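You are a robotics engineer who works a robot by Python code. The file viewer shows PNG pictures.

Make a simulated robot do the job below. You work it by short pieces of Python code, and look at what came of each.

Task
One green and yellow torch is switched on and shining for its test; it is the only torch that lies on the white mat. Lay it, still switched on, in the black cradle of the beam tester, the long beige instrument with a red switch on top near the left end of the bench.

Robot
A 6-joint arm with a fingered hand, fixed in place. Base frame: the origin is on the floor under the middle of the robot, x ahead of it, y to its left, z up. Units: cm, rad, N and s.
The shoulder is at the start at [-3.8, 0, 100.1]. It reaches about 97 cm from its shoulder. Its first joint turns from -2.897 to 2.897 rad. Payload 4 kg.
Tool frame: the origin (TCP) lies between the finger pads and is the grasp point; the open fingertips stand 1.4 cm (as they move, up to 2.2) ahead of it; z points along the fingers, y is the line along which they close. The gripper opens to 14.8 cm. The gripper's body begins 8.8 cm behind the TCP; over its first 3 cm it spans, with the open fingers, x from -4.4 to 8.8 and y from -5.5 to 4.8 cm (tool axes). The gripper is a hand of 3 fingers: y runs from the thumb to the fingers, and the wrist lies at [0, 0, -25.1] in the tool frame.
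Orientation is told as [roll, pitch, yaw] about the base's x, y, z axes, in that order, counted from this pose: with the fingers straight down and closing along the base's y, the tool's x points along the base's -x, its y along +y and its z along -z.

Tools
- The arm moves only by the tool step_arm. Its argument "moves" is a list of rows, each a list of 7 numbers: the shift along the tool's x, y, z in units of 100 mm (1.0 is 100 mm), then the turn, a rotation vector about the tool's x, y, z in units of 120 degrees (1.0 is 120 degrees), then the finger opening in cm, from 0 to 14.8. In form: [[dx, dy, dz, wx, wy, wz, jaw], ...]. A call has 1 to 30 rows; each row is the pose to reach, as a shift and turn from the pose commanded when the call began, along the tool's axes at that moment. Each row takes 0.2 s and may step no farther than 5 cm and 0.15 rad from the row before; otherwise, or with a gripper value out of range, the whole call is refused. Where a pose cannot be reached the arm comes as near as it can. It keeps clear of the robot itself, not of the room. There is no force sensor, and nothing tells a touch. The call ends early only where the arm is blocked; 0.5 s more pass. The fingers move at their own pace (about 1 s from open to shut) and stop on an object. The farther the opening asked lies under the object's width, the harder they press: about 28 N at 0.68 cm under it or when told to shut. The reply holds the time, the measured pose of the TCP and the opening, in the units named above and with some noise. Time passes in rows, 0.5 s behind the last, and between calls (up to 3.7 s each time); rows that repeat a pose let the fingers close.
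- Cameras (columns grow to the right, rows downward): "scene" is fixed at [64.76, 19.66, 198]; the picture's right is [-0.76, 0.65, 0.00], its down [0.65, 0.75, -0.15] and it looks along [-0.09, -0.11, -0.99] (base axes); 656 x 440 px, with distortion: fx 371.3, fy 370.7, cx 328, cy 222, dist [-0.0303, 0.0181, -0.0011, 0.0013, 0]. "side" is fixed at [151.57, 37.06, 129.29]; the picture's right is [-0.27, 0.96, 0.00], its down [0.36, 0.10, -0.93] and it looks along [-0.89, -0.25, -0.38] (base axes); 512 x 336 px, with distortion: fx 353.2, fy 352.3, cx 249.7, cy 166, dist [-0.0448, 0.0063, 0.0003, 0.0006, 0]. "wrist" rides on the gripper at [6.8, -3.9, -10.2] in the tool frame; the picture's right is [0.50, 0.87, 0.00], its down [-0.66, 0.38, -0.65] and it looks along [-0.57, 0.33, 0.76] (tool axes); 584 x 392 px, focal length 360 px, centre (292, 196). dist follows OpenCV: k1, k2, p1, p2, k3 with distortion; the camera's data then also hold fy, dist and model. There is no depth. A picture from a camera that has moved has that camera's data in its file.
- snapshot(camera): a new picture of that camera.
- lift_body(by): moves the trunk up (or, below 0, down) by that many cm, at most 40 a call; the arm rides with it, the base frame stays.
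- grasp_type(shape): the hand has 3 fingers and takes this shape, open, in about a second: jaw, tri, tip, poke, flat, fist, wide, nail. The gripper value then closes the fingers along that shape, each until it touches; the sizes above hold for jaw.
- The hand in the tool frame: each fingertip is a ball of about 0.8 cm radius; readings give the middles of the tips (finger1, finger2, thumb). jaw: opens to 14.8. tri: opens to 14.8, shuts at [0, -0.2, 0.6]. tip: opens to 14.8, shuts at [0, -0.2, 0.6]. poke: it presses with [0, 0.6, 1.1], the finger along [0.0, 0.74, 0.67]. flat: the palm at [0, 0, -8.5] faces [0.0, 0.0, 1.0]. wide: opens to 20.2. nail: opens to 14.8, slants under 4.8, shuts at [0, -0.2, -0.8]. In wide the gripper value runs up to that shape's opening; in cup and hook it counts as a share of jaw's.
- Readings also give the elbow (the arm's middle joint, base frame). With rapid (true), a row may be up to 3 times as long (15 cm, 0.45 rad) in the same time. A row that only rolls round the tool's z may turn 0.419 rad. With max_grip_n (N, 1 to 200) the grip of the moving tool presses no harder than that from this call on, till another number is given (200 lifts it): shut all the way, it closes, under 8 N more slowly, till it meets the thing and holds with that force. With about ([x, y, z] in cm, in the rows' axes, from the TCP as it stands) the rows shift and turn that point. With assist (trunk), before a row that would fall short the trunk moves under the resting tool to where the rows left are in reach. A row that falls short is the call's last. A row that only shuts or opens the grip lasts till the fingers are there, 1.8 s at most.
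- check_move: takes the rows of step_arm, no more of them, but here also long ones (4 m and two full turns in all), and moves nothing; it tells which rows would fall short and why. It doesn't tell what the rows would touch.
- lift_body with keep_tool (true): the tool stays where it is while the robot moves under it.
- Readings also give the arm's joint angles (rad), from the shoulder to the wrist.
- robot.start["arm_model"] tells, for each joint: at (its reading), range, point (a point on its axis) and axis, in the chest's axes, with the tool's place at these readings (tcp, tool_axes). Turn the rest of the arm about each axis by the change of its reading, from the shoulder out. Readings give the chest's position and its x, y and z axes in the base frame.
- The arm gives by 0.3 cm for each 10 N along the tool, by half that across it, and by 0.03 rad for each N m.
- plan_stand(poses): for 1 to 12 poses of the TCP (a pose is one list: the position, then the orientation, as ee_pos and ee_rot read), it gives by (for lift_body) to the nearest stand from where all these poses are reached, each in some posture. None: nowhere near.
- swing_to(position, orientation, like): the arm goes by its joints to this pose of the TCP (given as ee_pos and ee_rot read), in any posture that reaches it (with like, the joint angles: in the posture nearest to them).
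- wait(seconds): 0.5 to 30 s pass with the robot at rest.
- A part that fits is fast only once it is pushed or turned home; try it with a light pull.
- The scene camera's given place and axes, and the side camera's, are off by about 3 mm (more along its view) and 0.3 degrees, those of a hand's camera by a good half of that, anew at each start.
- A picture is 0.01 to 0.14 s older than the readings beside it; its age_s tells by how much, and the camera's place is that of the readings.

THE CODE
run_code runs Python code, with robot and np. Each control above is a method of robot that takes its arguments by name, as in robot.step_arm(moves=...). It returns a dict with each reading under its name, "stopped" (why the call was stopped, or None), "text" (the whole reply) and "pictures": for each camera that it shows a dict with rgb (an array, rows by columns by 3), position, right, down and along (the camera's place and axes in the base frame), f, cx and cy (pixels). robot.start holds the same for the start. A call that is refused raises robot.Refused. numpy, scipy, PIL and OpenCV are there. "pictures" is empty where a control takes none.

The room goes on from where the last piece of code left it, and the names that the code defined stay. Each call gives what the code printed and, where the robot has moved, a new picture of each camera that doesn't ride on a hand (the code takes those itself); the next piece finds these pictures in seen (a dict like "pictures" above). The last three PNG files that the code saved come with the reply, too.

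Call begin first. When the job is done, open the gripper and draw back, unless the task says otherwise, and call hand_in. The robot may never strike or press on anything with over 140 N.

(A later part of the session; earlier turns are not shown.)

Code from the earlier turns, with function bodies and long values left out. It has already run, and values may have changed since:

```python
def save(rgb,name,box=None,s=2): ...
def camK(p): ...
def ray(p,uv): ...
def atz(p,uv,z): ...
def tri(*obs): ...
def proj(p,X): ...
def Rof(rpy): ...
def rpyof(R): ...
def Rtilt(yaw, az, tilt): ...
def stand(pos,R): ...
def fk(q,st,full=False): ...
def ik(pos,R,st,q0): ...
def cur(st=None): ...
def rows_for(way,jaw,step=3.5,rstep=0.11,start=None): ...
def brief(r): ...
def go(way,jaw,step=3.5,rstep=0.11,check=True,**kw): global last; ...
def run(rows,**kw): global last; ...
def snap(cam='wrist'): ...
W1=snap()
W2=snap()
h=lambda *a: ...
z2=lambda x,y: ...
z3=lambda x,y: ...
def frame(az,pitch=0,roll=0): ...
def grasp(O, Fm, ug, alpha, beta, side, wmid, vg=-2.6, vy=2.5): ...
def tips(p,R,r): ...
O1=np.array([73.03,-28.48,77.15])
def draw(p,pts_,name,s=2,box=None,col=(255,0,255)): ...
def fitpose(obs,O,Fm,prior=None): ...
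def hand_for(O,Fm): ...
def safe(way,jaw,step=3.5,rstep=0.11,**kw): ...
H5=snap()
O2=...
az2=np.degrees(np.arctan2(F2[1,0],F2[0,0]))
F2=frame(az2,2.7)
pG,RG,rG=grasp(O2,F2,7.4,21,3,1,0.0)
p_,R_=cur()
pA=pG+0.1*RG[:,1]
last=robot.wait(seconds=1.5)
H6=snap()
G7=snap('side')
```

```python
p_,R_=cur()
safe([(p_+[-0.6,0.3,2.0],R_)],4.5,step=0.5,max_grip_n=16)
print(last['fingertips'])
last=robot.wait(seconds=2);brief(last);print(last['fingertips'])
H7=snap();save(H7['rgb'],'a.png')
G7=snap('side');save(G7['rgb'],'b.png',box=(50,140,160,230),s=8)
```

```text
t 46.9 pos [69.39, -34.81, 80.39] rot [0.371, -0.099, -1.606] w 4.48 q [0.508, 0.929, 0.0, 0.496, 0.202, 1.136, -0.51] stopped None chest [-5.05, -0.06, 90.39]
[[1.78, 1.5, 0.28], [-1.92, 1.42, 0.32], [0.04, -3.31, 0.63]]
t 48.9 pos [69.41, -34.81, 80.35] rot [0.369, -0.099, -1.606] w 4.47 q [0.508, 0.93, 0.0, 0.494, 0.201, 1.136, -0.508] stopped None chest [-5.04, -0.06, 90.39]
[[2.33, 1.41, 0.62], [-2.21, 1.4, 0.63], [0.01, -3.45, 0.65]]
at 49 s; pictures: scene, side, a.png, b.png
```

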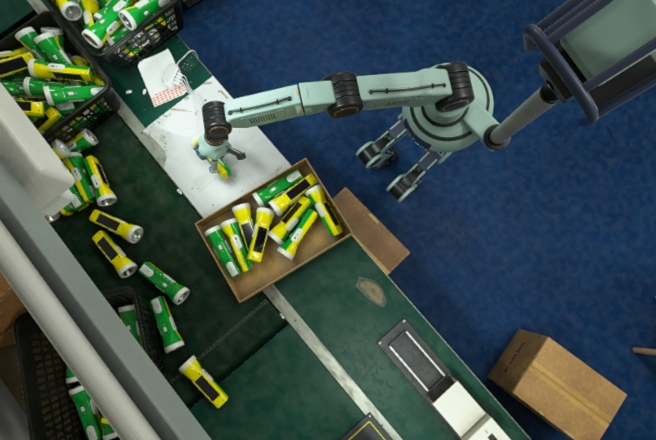

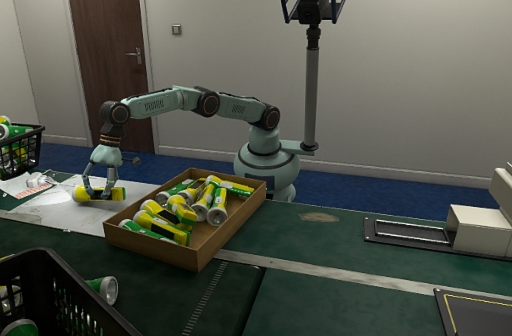

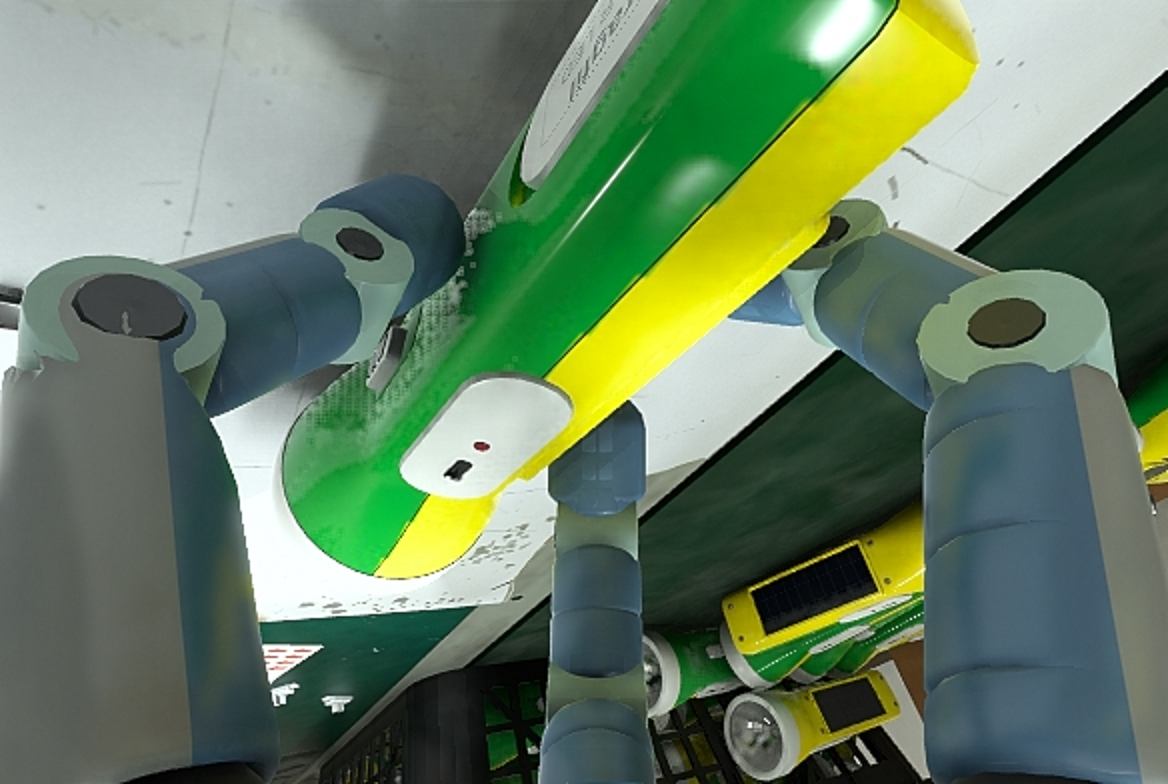

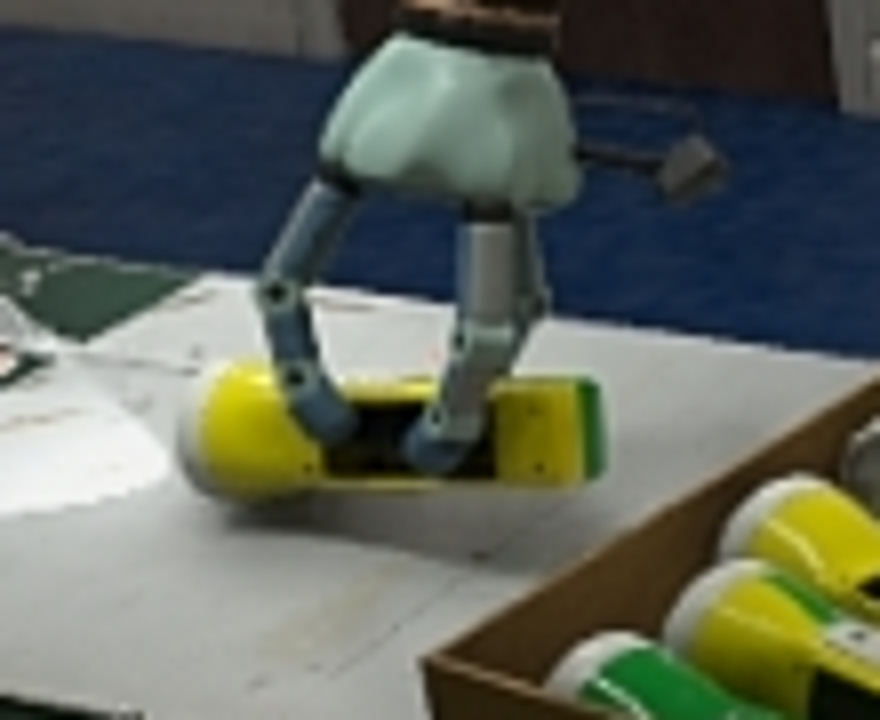

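```python
p_,R_=cur()
safe([(np.array([69.5,-34.8,78.3]),R_)],4.5,step=0.5,max_grip_n=16)
print(last['fingertips'])
run([[0,0,0,0,0,0,3.4]],max_grip_n=28);print(last['fingertips'])
for i in range(3):
    last=robot.wait(seconds=1.0);print(last['width'],last['fingertips'])
H8=snap();save(H8['rgb'],'a.png')
G7=snap('side');save(G7['rgb'],'b.png',box=(50,140,160,230),s=8)
```

```text
t 50.4 pos [69.49, -34.61, 78.38] rot [0.369, -0.099, -1.606] w 4.34 q [0.503, 0.927, 0.0, 0.552, 0.204, 1.082, -0.517] stopped None chest [-5.05, -0.05, 90.39]
[[2.84, 1.76, 0.64], [-2.72, 1.64, 0.71], [0.01, -3.14, 0.54]]
t 51.3 pos [69.32, -34.67, 78.3] rot [0.369, -0.099, -1.606] w 3.69 q [0.503, 0.927, 0.0, 0.559, 0.204, 1.077, -0.517] stopped None chest [-5.04, -0.06, 90.39]
[[0.61, 1.39, -0.07], [-0.61, 1.34, -0.12], [0.04, -3.0, 0.63]]
3.68 [[0.66, 1.36, 0.08], [-0.63, 1.3, 0.04], [-0.04, -3.1, 0.68]]
3.72 [[0.78, 1.33, 0.03], [-0.63, 1.3, 0.04], [-0.04, -3.1, 0.68]]
3.69 [[0.78, 1.28, 0.12], [-0.63, 1.3, 0.04], [-0.04, -3.1, 0.68]]
at 54 s; pictures: scene, side, a.png, b.png
```

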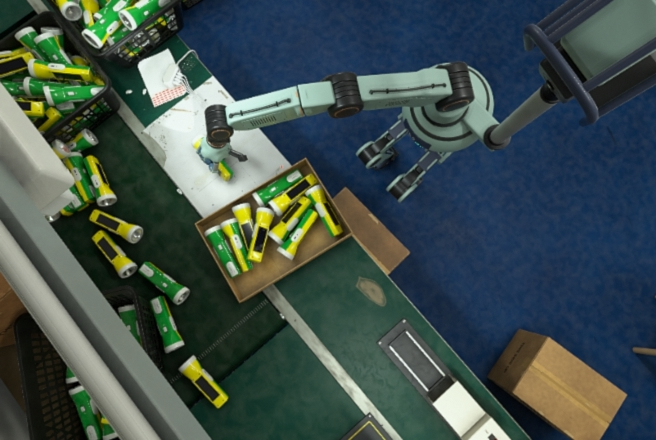

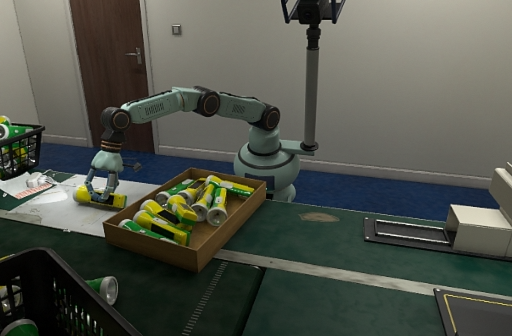

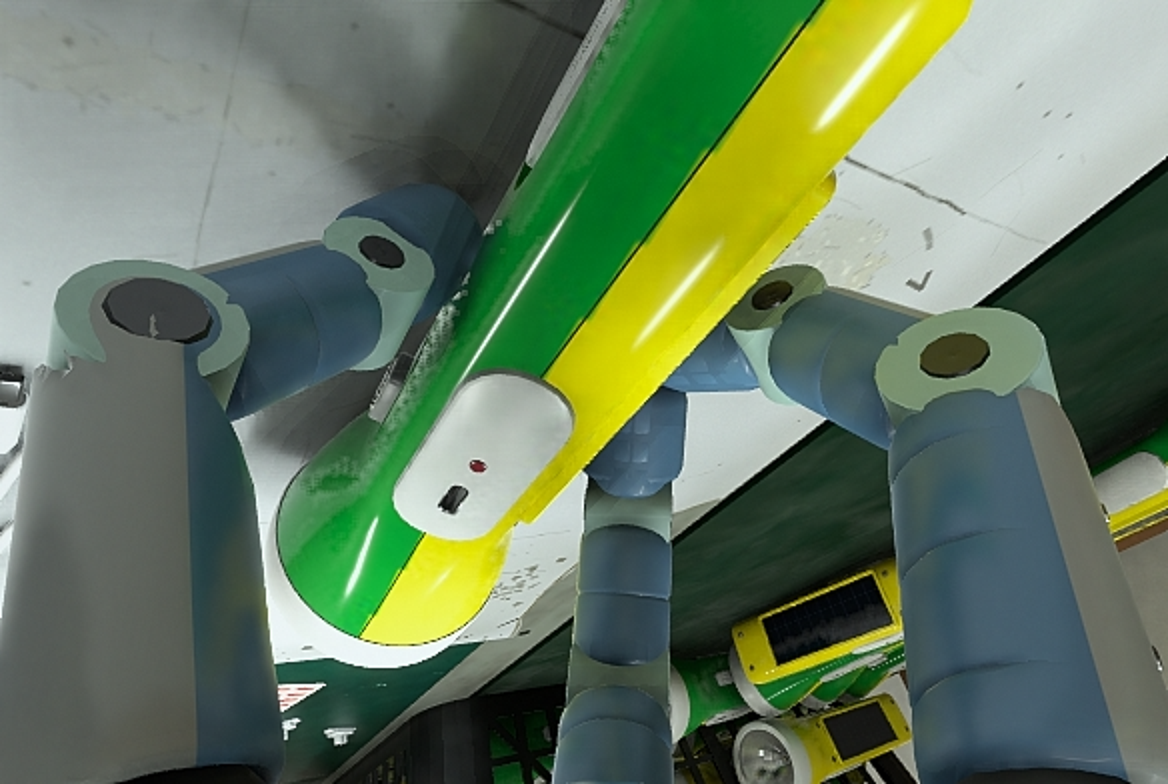

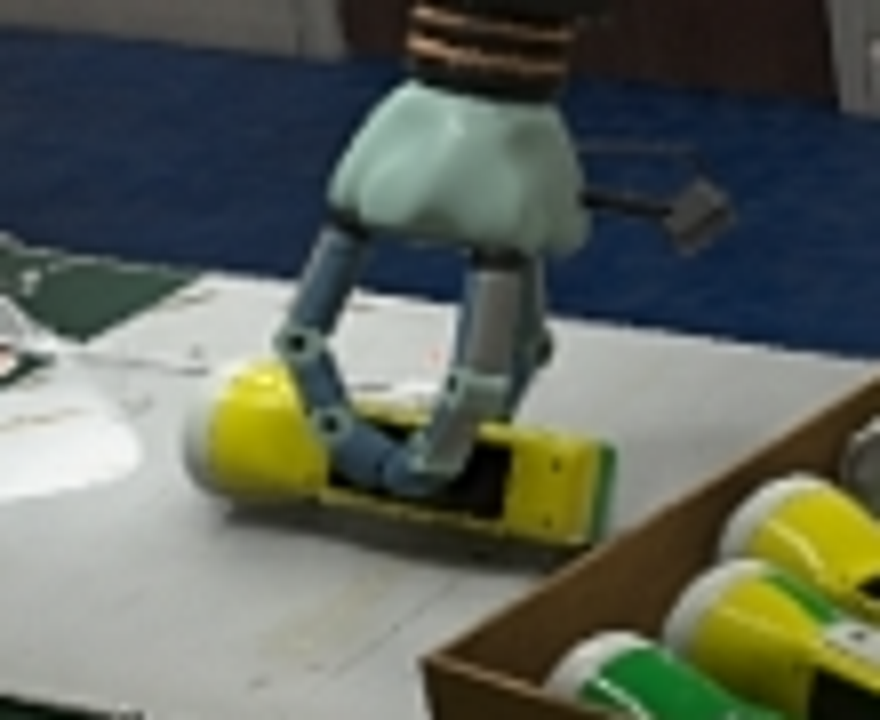

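```python
Oh,Fh=fitpose([(H8,'led',h(478,465)),(H8,'usb',h(453,498)),(H8,'seam head',h(360,638)),(H8,'port tail',h(541,378)),(H8,'port head',h(425,532)),(H8,'switch',h(380,392)),(H8,'panel head',h(527,522)),(H8,'panel tail',h(835,177))],O2,frame(-92,0,20))
p_,R_=cur();tp=p_+(R_@np.array(last['fingertips']).T).T;print((tp-Oh)@Fh,tp)
run([[0,0,0,0,0,0,0]],max_grip_n=28);print(last['fingertips'])
p_,R_=cur()
safe([(p_+[-0.5,0.2,3.0],R_)],0,step=0.5,max_grip_n=28)
print(last['fingertips'])
H9=snap();save(H9['rgb'],'a.png')
last=robot.wait(seconds=3);brief(last);print(last['fingertips'])
H10=snap();save(H10['rgb'],'c.png')
G7=snap('side');save(G7['rgb'],'b.png',box=(50,140,160,230),s=8)
```

```text
O [ 68.72 -27.01  77.39] az,pitch,roll -89.8 2.6 23.8 res [-0.6  0.6  0.1  1.  -0.2  1.   0.8 -0.8 -0.4  0.3 -1.1 -3.5  3.   0.2
 -1.1  0.8]
[[ 7.02  2.14  0.09]
 [ 8.42  2.14  0.26]
 [ 7.8  -2.28 -0.21]] [[ 70.66 -33.97  78.64]
 [ 70.61 -35.37  78.86]
 [ 66.75 -34.86  76.63]]
t 55.0 pos [69.42, -34.74, 78.31] rot [0.369, -0.099, -1.606] w 3.53 q [0.503, 0.927, 0.0, 0.559, 0.204, 1.077, -0.517] stopped None chest [-5.04, -0.06, 90.39]
[[0.62, 1.37, -0.03], [-0.6, 1.4, -0.02], [-0.11, -3.04, 0.62]]
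t 56.7 pos [69.03, -34.38, 81.16] rot [0.369, -0.099, -1.606] w 3.53 q [0.51, 0.885, 0.0, 0.555, 0.204, 1.121, -0.513] stopped None chest [-5.04, -0.06, 90.39]
[[0.57, 1.25, -0.03], [-0.42, 1.32, 0.02], [-0.11, -3.04, 0.62]]
t 59.7 pos [69.07, -34.39, 81.18] rot [0.369, -0.099, -1.606] w 3.53 q [0.51, 0.888, 0.0, 0.546, 0.204, 1.126, -0.513] stopped None chest [-5.03, -0.06, 90.39]
[[0.57, 1.25, -0.03], [-0.42, 1.32, 0.02], [-0.11, -3.04, 0.62]]
at 60 s; pictures: scene, side, a.png, c.png, b.png
```

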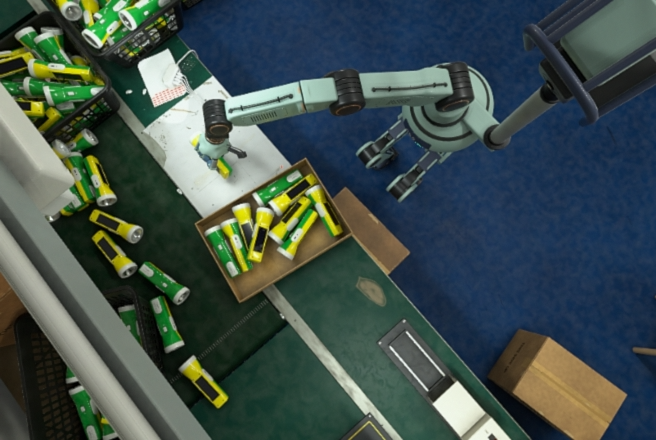

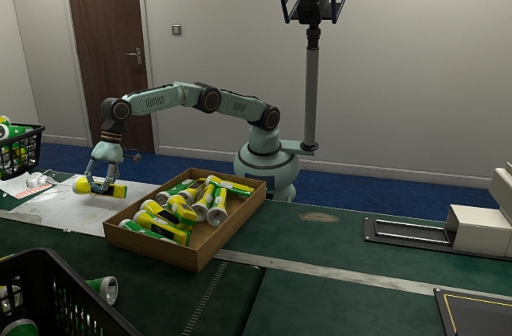

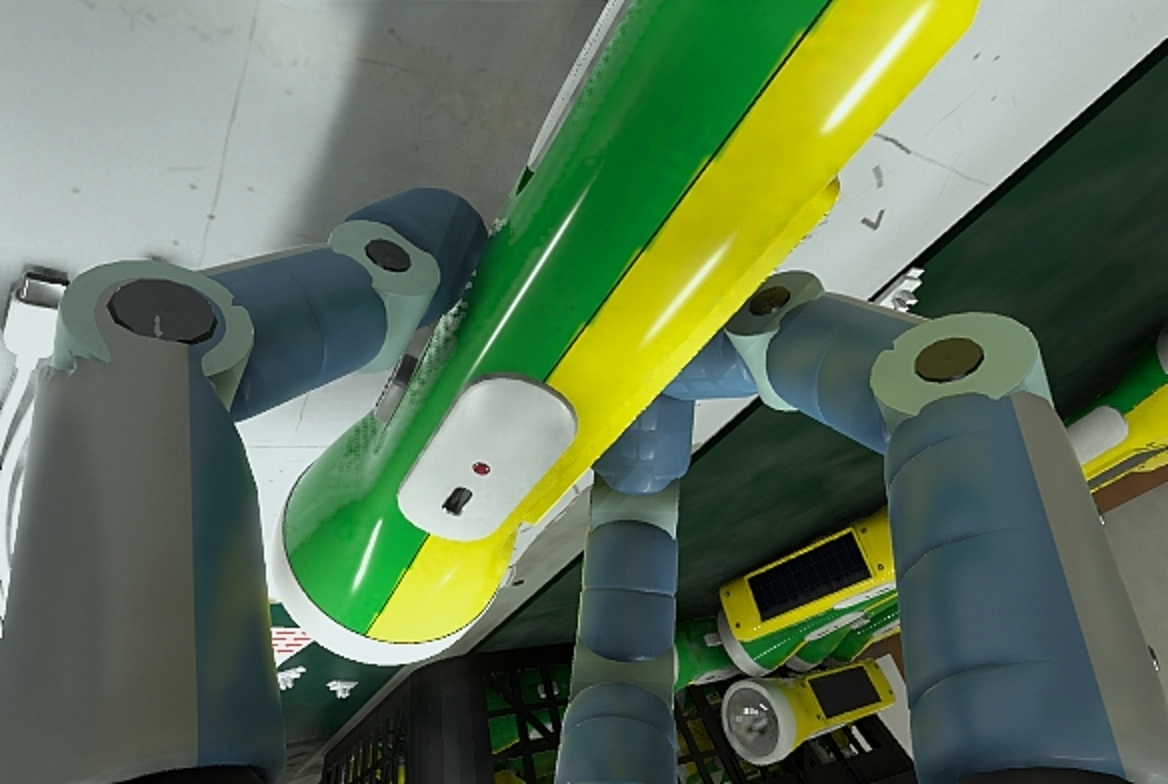

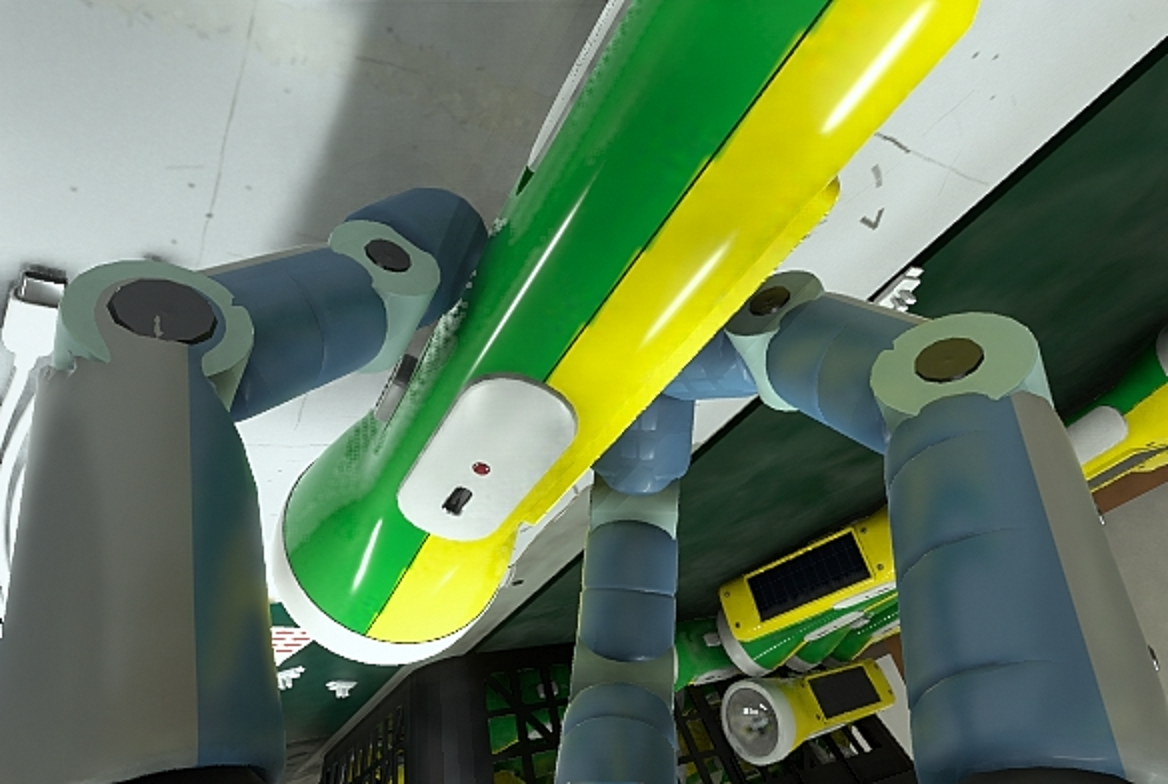

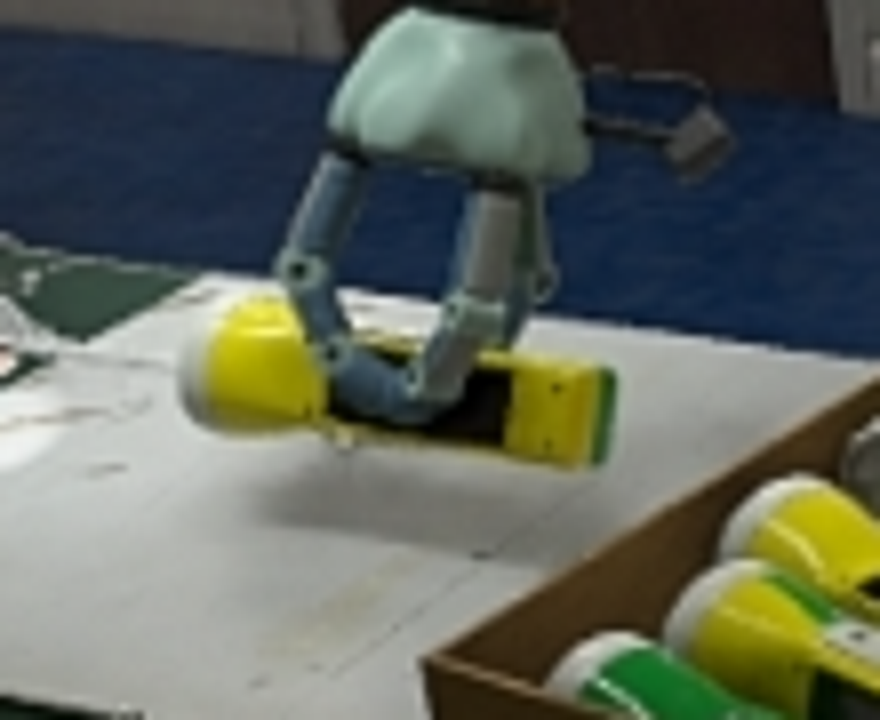

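```python
obs=lambda I:[(I,'led',h(482,468)),(I,'usb',h(457,501)),(I,'seam head',h(366,637)),(I,'port tail',h(545,382)),(I,'port head',h(429,534)),(I,'switch',h(385,393)),(I,'panel head',h(530,525)),(I,'panel tail',h(840,181))]
Oh,Fh=fitpose(obs(H10),O2+[0,0,3],frame(-92,0,20))
ph,Rh=cur();Oin=Rh.T@(Oh-ph);Fin=Rh.T@Fh;print(Oin,Fin)
safe([([66.5,-33,86],Rh),([63.5,-31,91],Rtilt(-88,-20,18))],0,step=1.5,rstep=0.06,max_grip_n=28)
safe([([60,-10,92],Rtilt(-30,0,8)),([60,10,92],Rtilt(30,10,6))],0,step=2.2,rstep=0.08,max_grip_n=28)
print(last['fingertips'])
pS,RS=hand_for(np.array([60,21,77.1]),frame(90,2.7,0));print(pS,RS[:,2],ik(pS,RS,last,last['joint angles']))
safe([(pS+[-0.5,-2,11],Rtilt(80,20,5)),(pS+[0,0,4],RS)],0,step=1.8,rstep=0.07,max_grip_n=28)
print(last['fingertips'])
H11=snap();save(H11['rgb'],'a.png')
G7=snap('side');save(G7['rgb'],'b.png',box=(250,150,400,260),s=7)
```

```text
O [ 68.37 -26.71  80.48] az,pitch,roll -89.2 2.2 24.3 res [-0.8  0.5  0.1  0.7 -0.6  1.4  0.4 -0.8 -0.2  0.2 -1.1 -3.2  3.7 -0.2
 -0.9  1. ]
[ 7.68 -0.88 -0.4 ] [[-1.    0.02 -0.08]
 [ 0.02  1.   -0.06]
 [ 0.08 -0.06 -1.  ]]
t 62.0 pos [63.36, -30.9, 91.22] rot [0.286, -0.12, -1.552] w 3.53 q [0.508, 0.618, 0.0, 0.766, 0.157, 1.244, -0.541] stopped None chest [-5.02, -0.06, 90.39]
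t 67.8 pos [60.24, 9.82, 92.03] rot [-0.033, -0.101, 0.528] w 3.54 q [-0.178, 0.415, 0.0, 1.038, -0.04, 1.346, -1.92] stopped None chest [-5.03, -0.07, 90.39]
[[0.66, 1.37, 0.05], [-0.59, 1.41, 0.02], [-0.11, -3.04, 0.62]]
[59.3  28.69 77.6 ] [ 0.06  0.12 -0.99] (array([-0.44,  0.67,  0.  ,  1.03, -0.01,  1.12, -2.69]), np.float64(5.861288168166423e-14))
t 71.9 pos [59.32, 28.68, 81.54] rot [-0.062, -0.116, 1.547] w 3.54 q [-0.445, 0.639, 0.0, 0.969, -0.024, 1.213, -2.677] stopped None chest [-5.03, -0.06, 90.39]
[[0.66, 1.37, 0.05], [-0.59, 1.41, 0.02], [-0.11, -3.04, 0.62]]
at 72 s; pictures: scene, side, a.png, b.png
```

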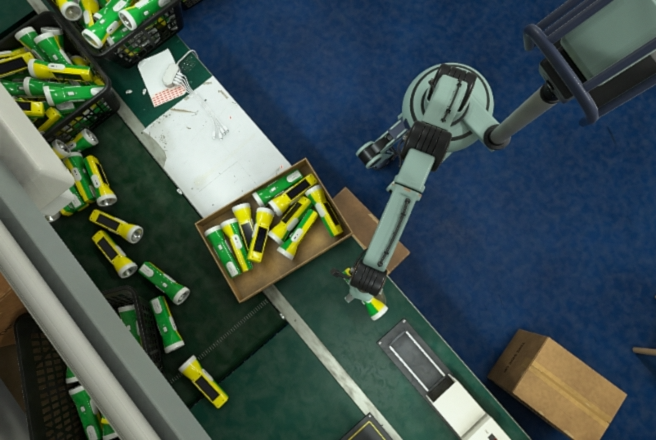

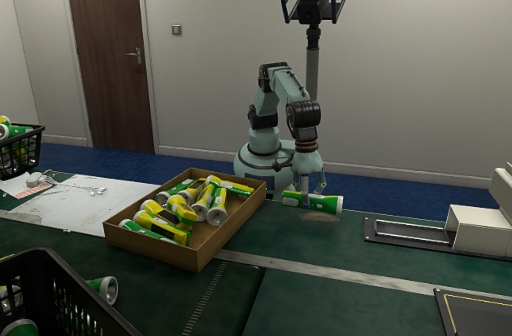

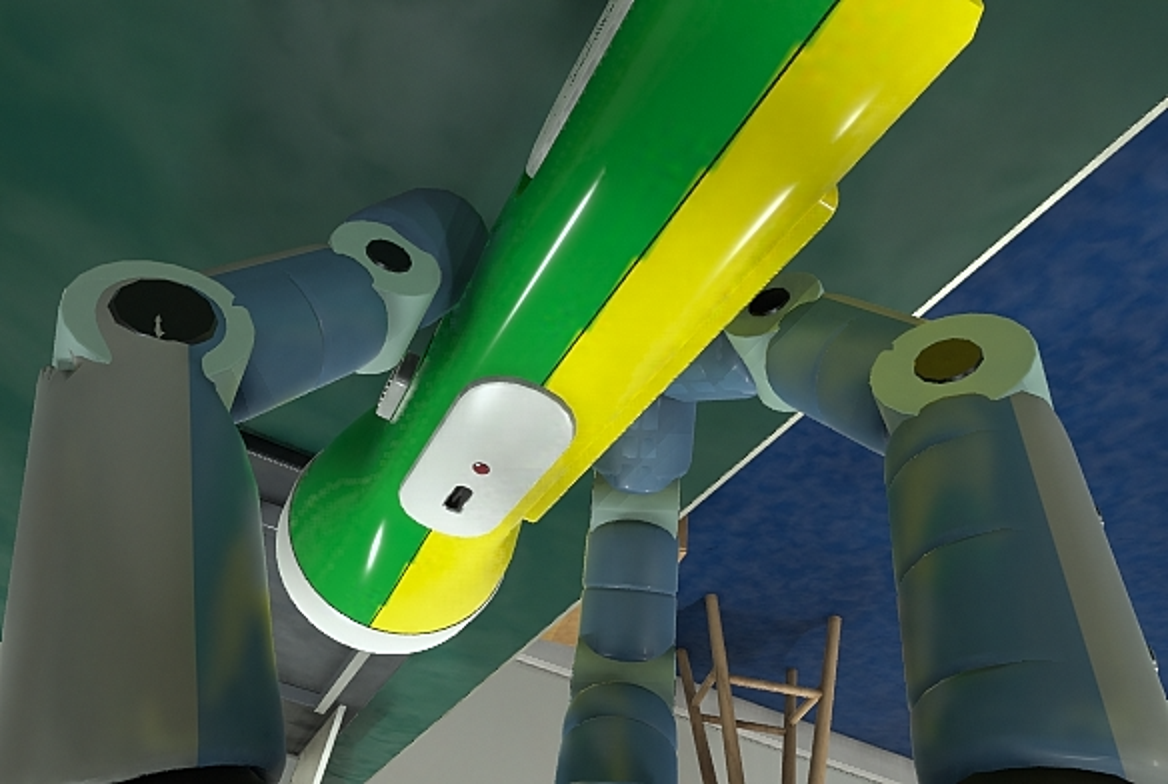

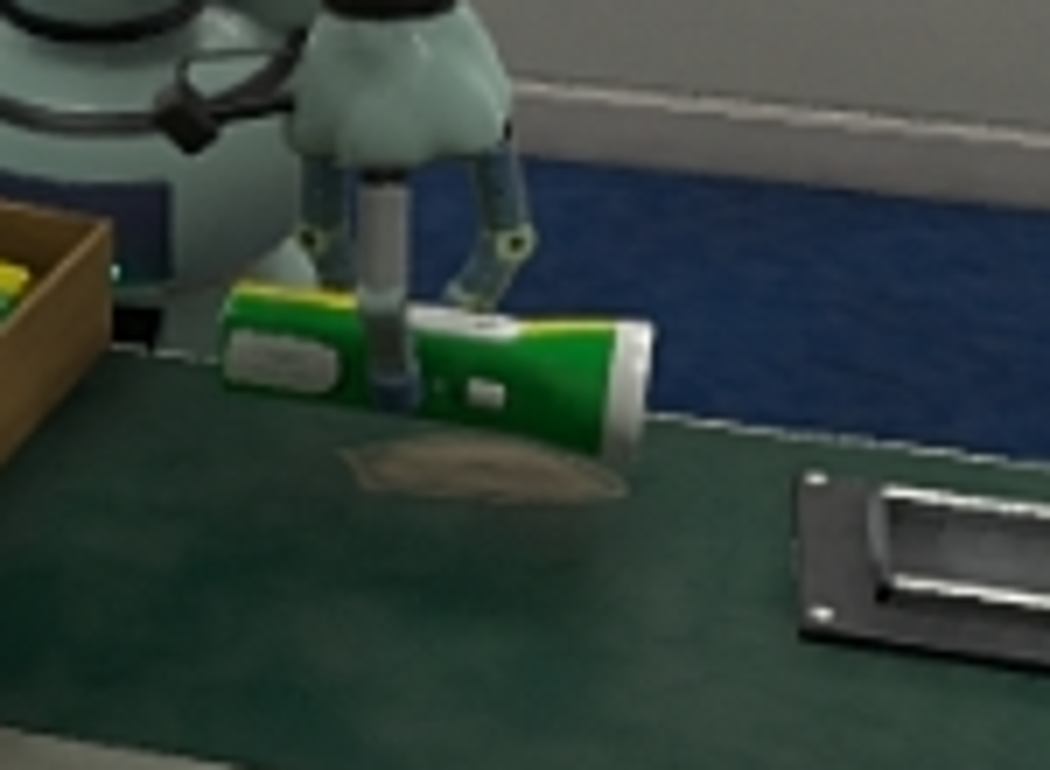

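```python
safe([(pS+[0,0,1.0],RS)],0,step=0.8,max_grip_n=28)
safe([(pS+[0,0,0.0],RS)],0,step=0.25,max_grip_n=28)
H12=snap()
run([[0,0,0,0,0,0,j] for j in (3.9,4.5,5.1,5.8,6.5,7.2,8.0)])
H13=snap();save(H13['rgb'],'a.png')
p_,R_=cur()
safe([(p_+[0,0,4],R_),(p_+[0,-2,11],R_)],8.0,step=1.5)
run([[0,0,0,0,0,0,14.8]])
K1=snap();save(K1['rgb'],'c.png')
G7=snap('side');save(G7['rgb'],'b.png',box=(250,150,400,260),s=7)
```

```text
t 73.1 pos [59.25, 28.64, 78.57] rot [-0.056, -0.129, 1.553] w 3.54 q [-0.435, 0.658, 0.0, 1.023, -0.009, 1.14, -2.698] stopped None chest [-5.04, -0.06, 90.39]
t 74.0 pos [59.29, 28.86, 77.75] rot [-0.058, -0.13, 1.552] w 3.54 q [-0.435, 0.665, 0.0, 1.031, -0.007, 1.121, -2.698] stopped None chest [-5.04, -0.06, 90.39]
t 77.0 pos [59.28, 28.92, 77.61] rot [-0.058, -0.13, 1.552] w 7.87 q [-0.435, 0.668, 0.0, 1.028, -0.009, 1.121, -2.698] stopped None chest [-5.04, -0.06, 90.39]
t 79.1 pos [59.3, 26.82, 88.69] rot [-0.061, -0.129, 1.554] w 7.86 q [-0.421, 0.592, 0.0, 0.848, -0.003, 1.377, -2.716] stopped None chest [-5.04, -0.05, 90.39]
t 80.2 pos [59.3, 26.82, 88.69] rot [-0.057, -0.128, 1.553] w 14.67 q [-0.421, 0.592, 0.0, 0.846, -0.003, 1.381, -2.716] stopped None chest [-5.04, -0.06, 90.39]
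at 80 s; pictures: scene, side, a.png, c.png, b.png
```

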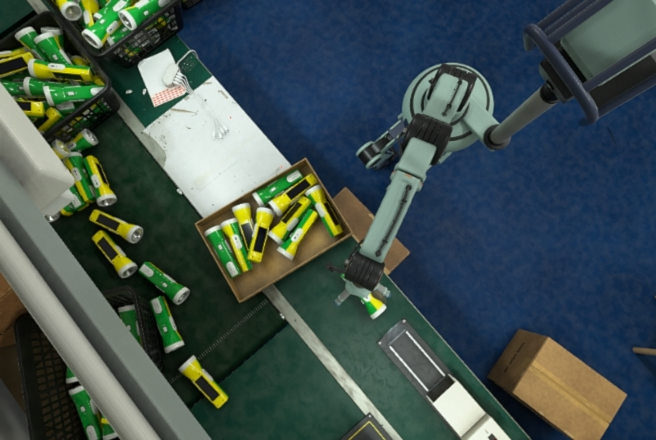

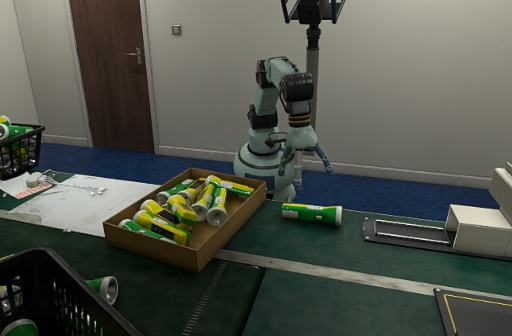

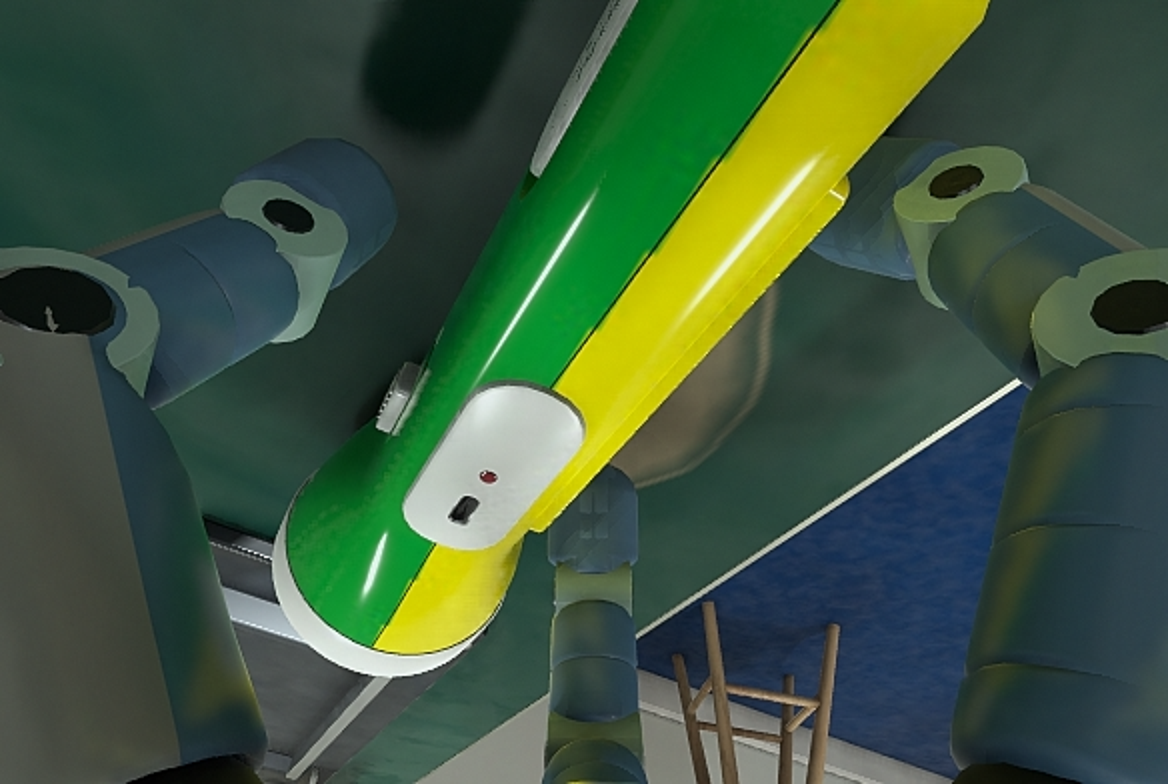

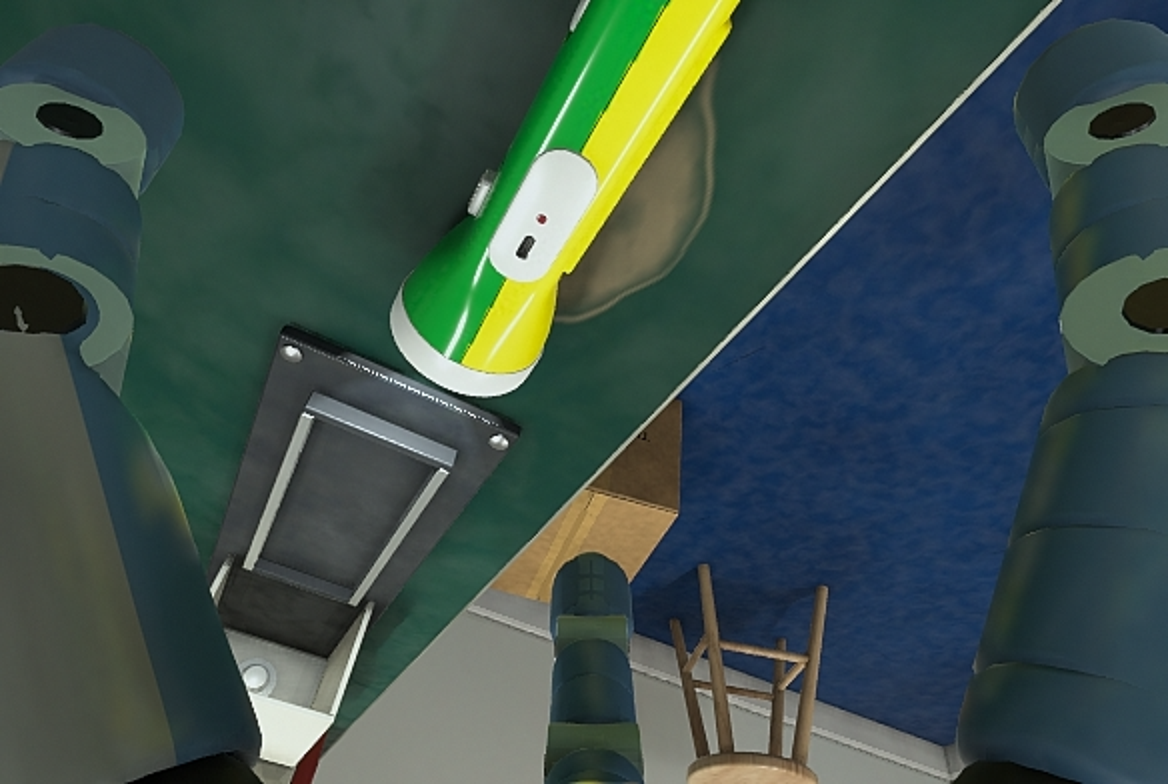

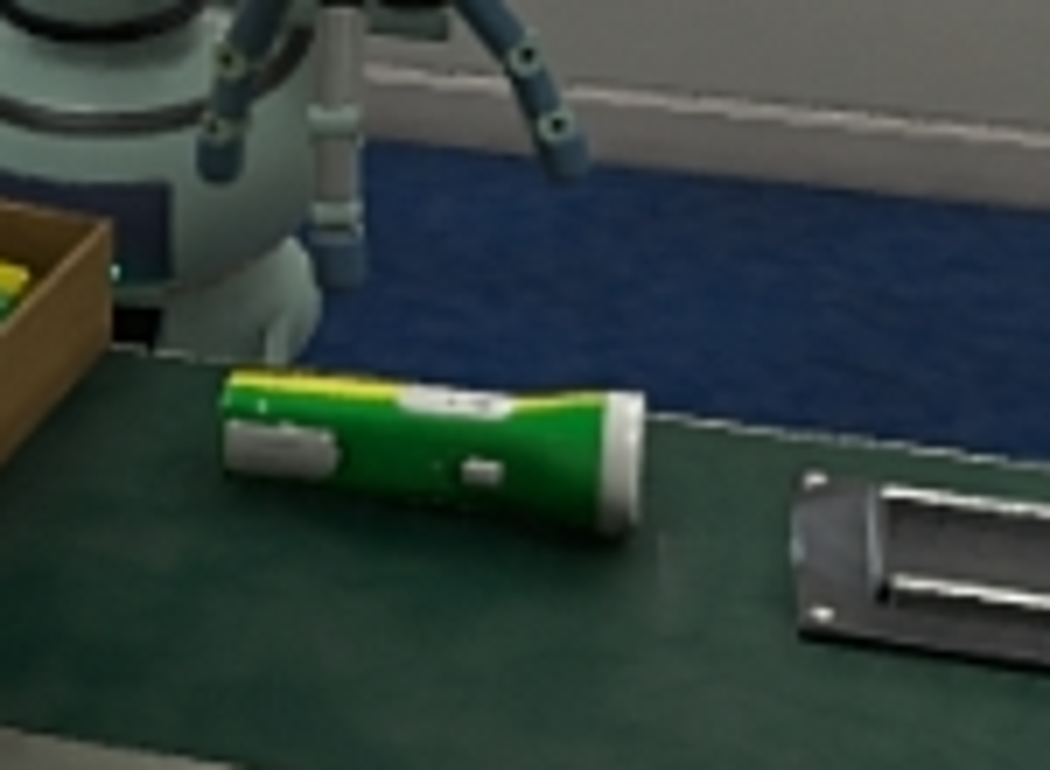

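```python
safe([([58,28,92],Rtilt(20,40,10)),([58,30,92],Rtilt(-60,40,10))],14.8,rstep=0.14)
safe([([58,33,90],Rtilt(-90,50,12))],14.8)
K2=snap();save(K2['rgb'],'a.png')
safe([([57,53,91],Rtilt(-90,48,33))],14.8)
K3=snap();save(K3['rgb'],'b.png')
safe([([55,52,92],Rtilt(-30,44,30))],14.8)
K4=snap();save(K4['rgb'],'c.png')
```

```text
t 84.6 pos [57.99, 30.02, 91.86] rot [0.169, 0.03, -1.045] w 14.66 q [-0.51, 0.543, 0.0, 0.864, -0.08, 1.358, -0.024] stopped None chest [-5.04, -0.06, 90.39]
t 86.1 pos [57.95, 32.99, 90.06] rot [0.14, 0.162, -1.563] w 14.66 q [-0.532, 0.571, 0.0, 0.876, -0.047, 1.29, 0.52] stopped None chest [-5.04, -0.07, 90.39]
t 87.7 pos [56.95, 53.04, 90.65] rot [0.406, 0.41, -1.483] w 14.66 q [-0.78, 0.709, 0.0, 0.757, -0.127, 0.941, 0.761] stopped None chest [-5.03, -0.06, 90.39]
t 90.2 pos [55.2, 52.23, 92.29] rot [0.508, -0.136, -0.562] w 14.66 q [-0.812, 0.661, 0.0, 0.792, -0.194, 1.0, -0.234] stopped None chest [-5.03, -0.05, 90.39]
at 90 s; pictures: scene, side, a.png, b.png, c.png
```

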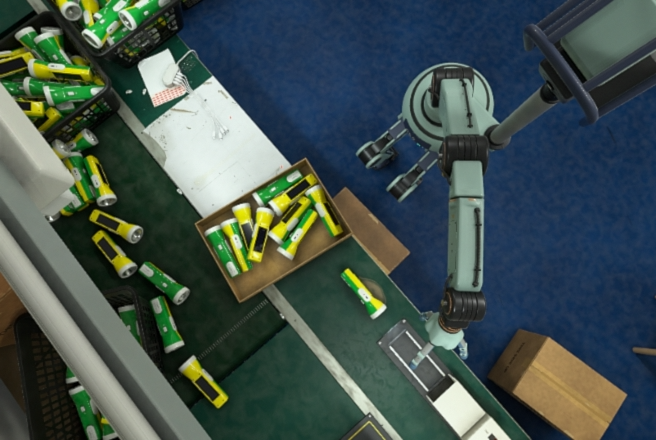

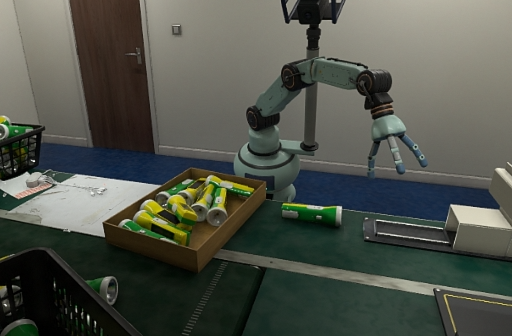

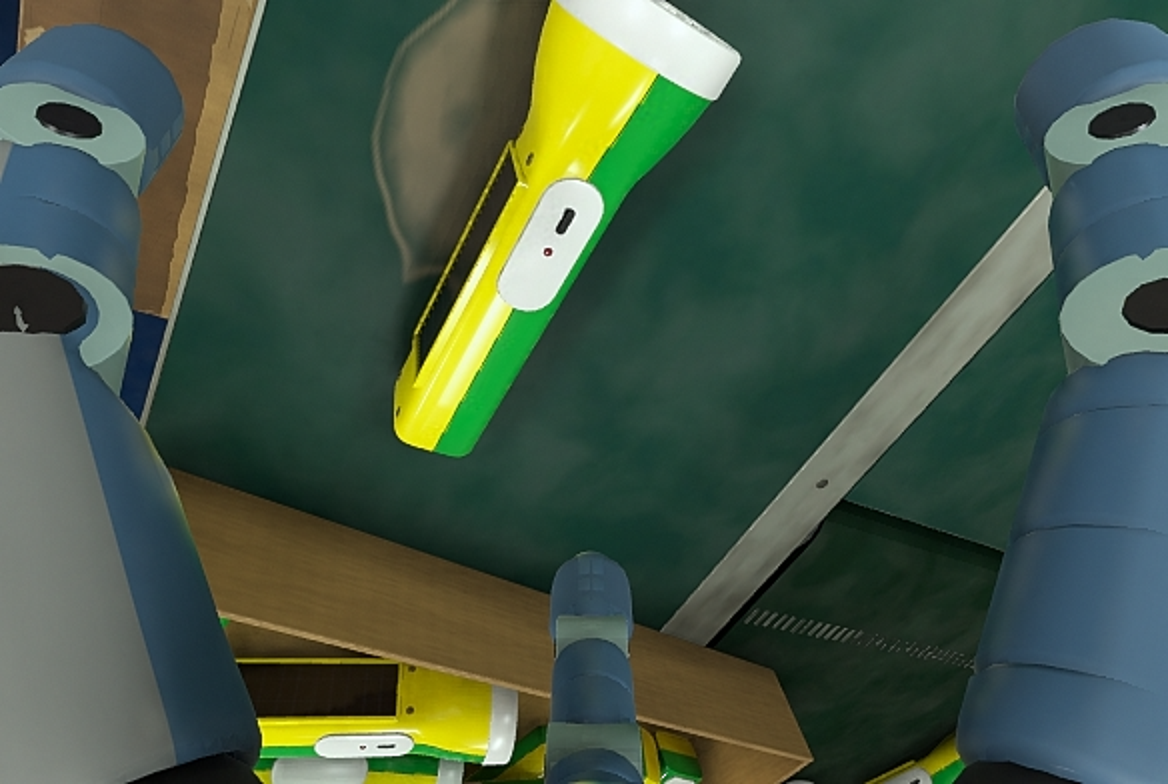

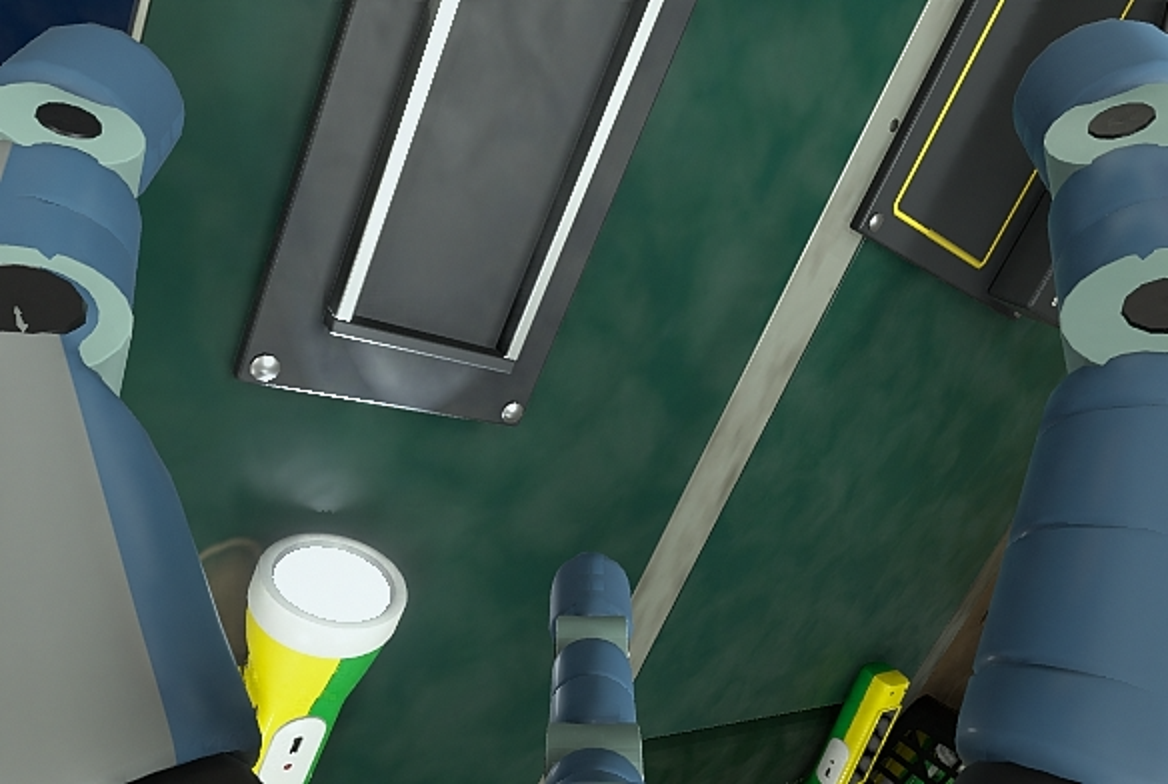

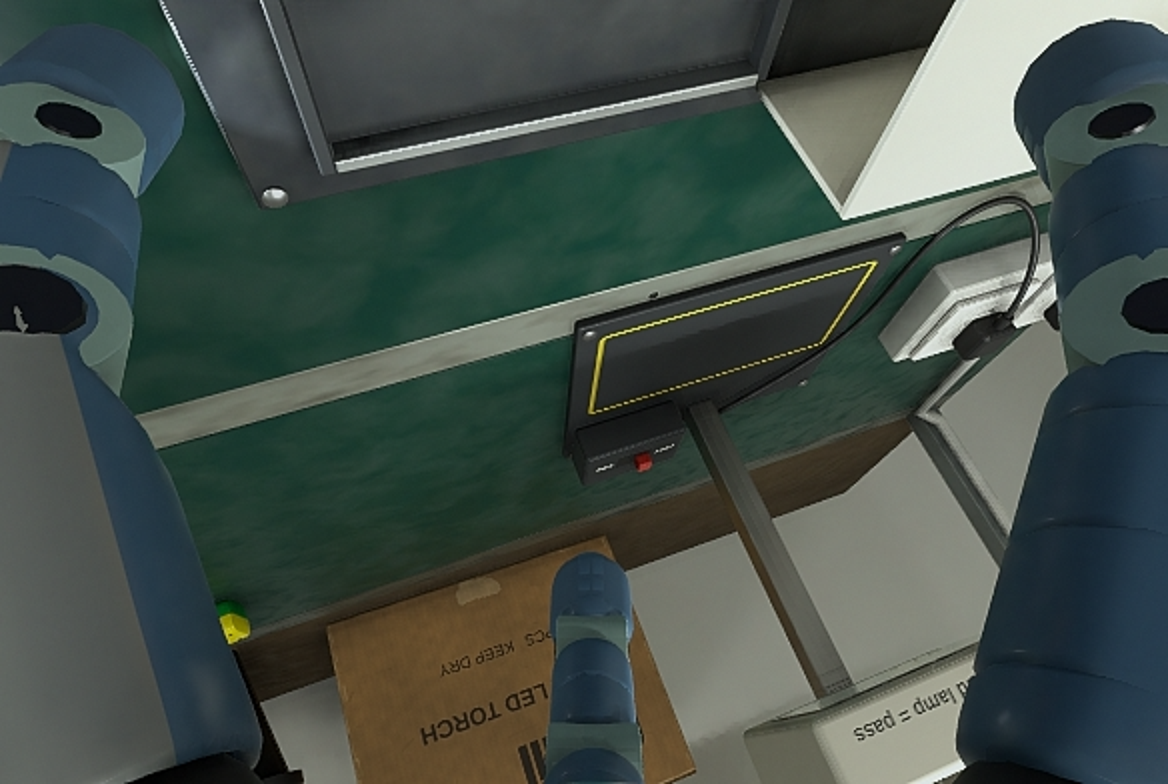

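```python
O3,F3=fitpose([(K2,'led',h(548,252)),(K2,'usb',h(565,221)),(K2,'seam head',h(657,73)),(K2,'seam tail',h(435,452)),(K2,'port tail',h(513,308)),(K2,'port head',h(589,181)),(K2,'panel head',h(523,185)),(K2,'panel tail',h(417,387)),
 (K1,'led',h(542,218)),(K1,'usb',h(526,247)),(K1,'seam head',h(462,364)),(K1,'port tail',h(579,153)),(K1,'port head',h(505,279)),(K1,'switch',h(479,193)),(K3,'usb',h(296,745)),(K3,'led',h(288,767)),(K3,'seam head',h(341,658))],np.array([60,21,77.1]),frame(90,2.7))
th=np.linspace(0,2*np.pi,40)
def ring(O,Fm,u,r): return [O+Fm@[u,r*np.cos(t),r*np.sin(t)] for t in th]
draw(K3,ring(O3,F3,16.9,2.75),'a.png',s=8,box=(110,250,220,350))
draw(K2,ring(O3,F3,16.9,2.75)+ring(O3,F3,15.72,2.72),'b.png',s=6,box=(250,0,390,100))
print('far rail tail',tri((W2,h(381,211)),(K3,h(511,359)),(K4,h(337,167)),(K1,h(308,415))))
print('near rail tail',tri((W2,h(563,250)),(K3,h(343,320)),(K1,h(445,470))))
print('far rail head',tri((W2,h(391,487)),(K4,h(757,80)),(K1,h(248,569)),(W1,h(527,195))))
print('near rail head',tri((W2,h(516,513)),(K1,h(353,604)),(W1,h(640,250))))
print('screw far',tri((W2,h(340,123)),(K3,h(512,411)),(K4,h(274,196)),(K1,h(291,352))))
print('screw near',tri((W2,h(623,186)),(K3,h(264,367)),(K1,h(498,441))))
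save(K4['rgb'],'c.png',box=(120,0,420,110),s=5)
```

```text
O [60.07 21.37 76.92] az,pitch,roll 91.1 3.9 6.6 res [-1.2 -0.1 -1.8 -0.2 -1.3  0.9 -1.  -1.  -0.7 -0.1 -2.6  0.4 -4.8 -2.5
 -0.8  2.2 -4.5  0.4 -4.   0.3 -4.4  0.2 -3.9 -0.5 -2.9 -0.6 -0.6 -0.4
 -2.6  0.  -2.4 -0.3 -2.1  0.6]
far rail tail (array([64.49, 48.45, 76.8 ]), array([0.26, 0.3 , 0.26, 0.24]))
near rail tail (array([57.49, 48.28, 76.8 ]), array([0.19, 0.34, 0.19]))
far rail head (array([64.35, 66.13, 76.77]), array([0.12, 0.36, 0.14, 0.1 ]))
near rail head (array([57.31, 66.19, 76.59]), array([0.08, 0.04, 0.04]))
screw far (array([66.23, 45.84, 75.79]), array([0.27, 0.29, 0.23, 0.21]))
screw near (array([55.83, 45.68, 75.84]), array([0.2 , 0.27, 0.11]))
at 90 s; pictures: a.png, b.png, c.png
```

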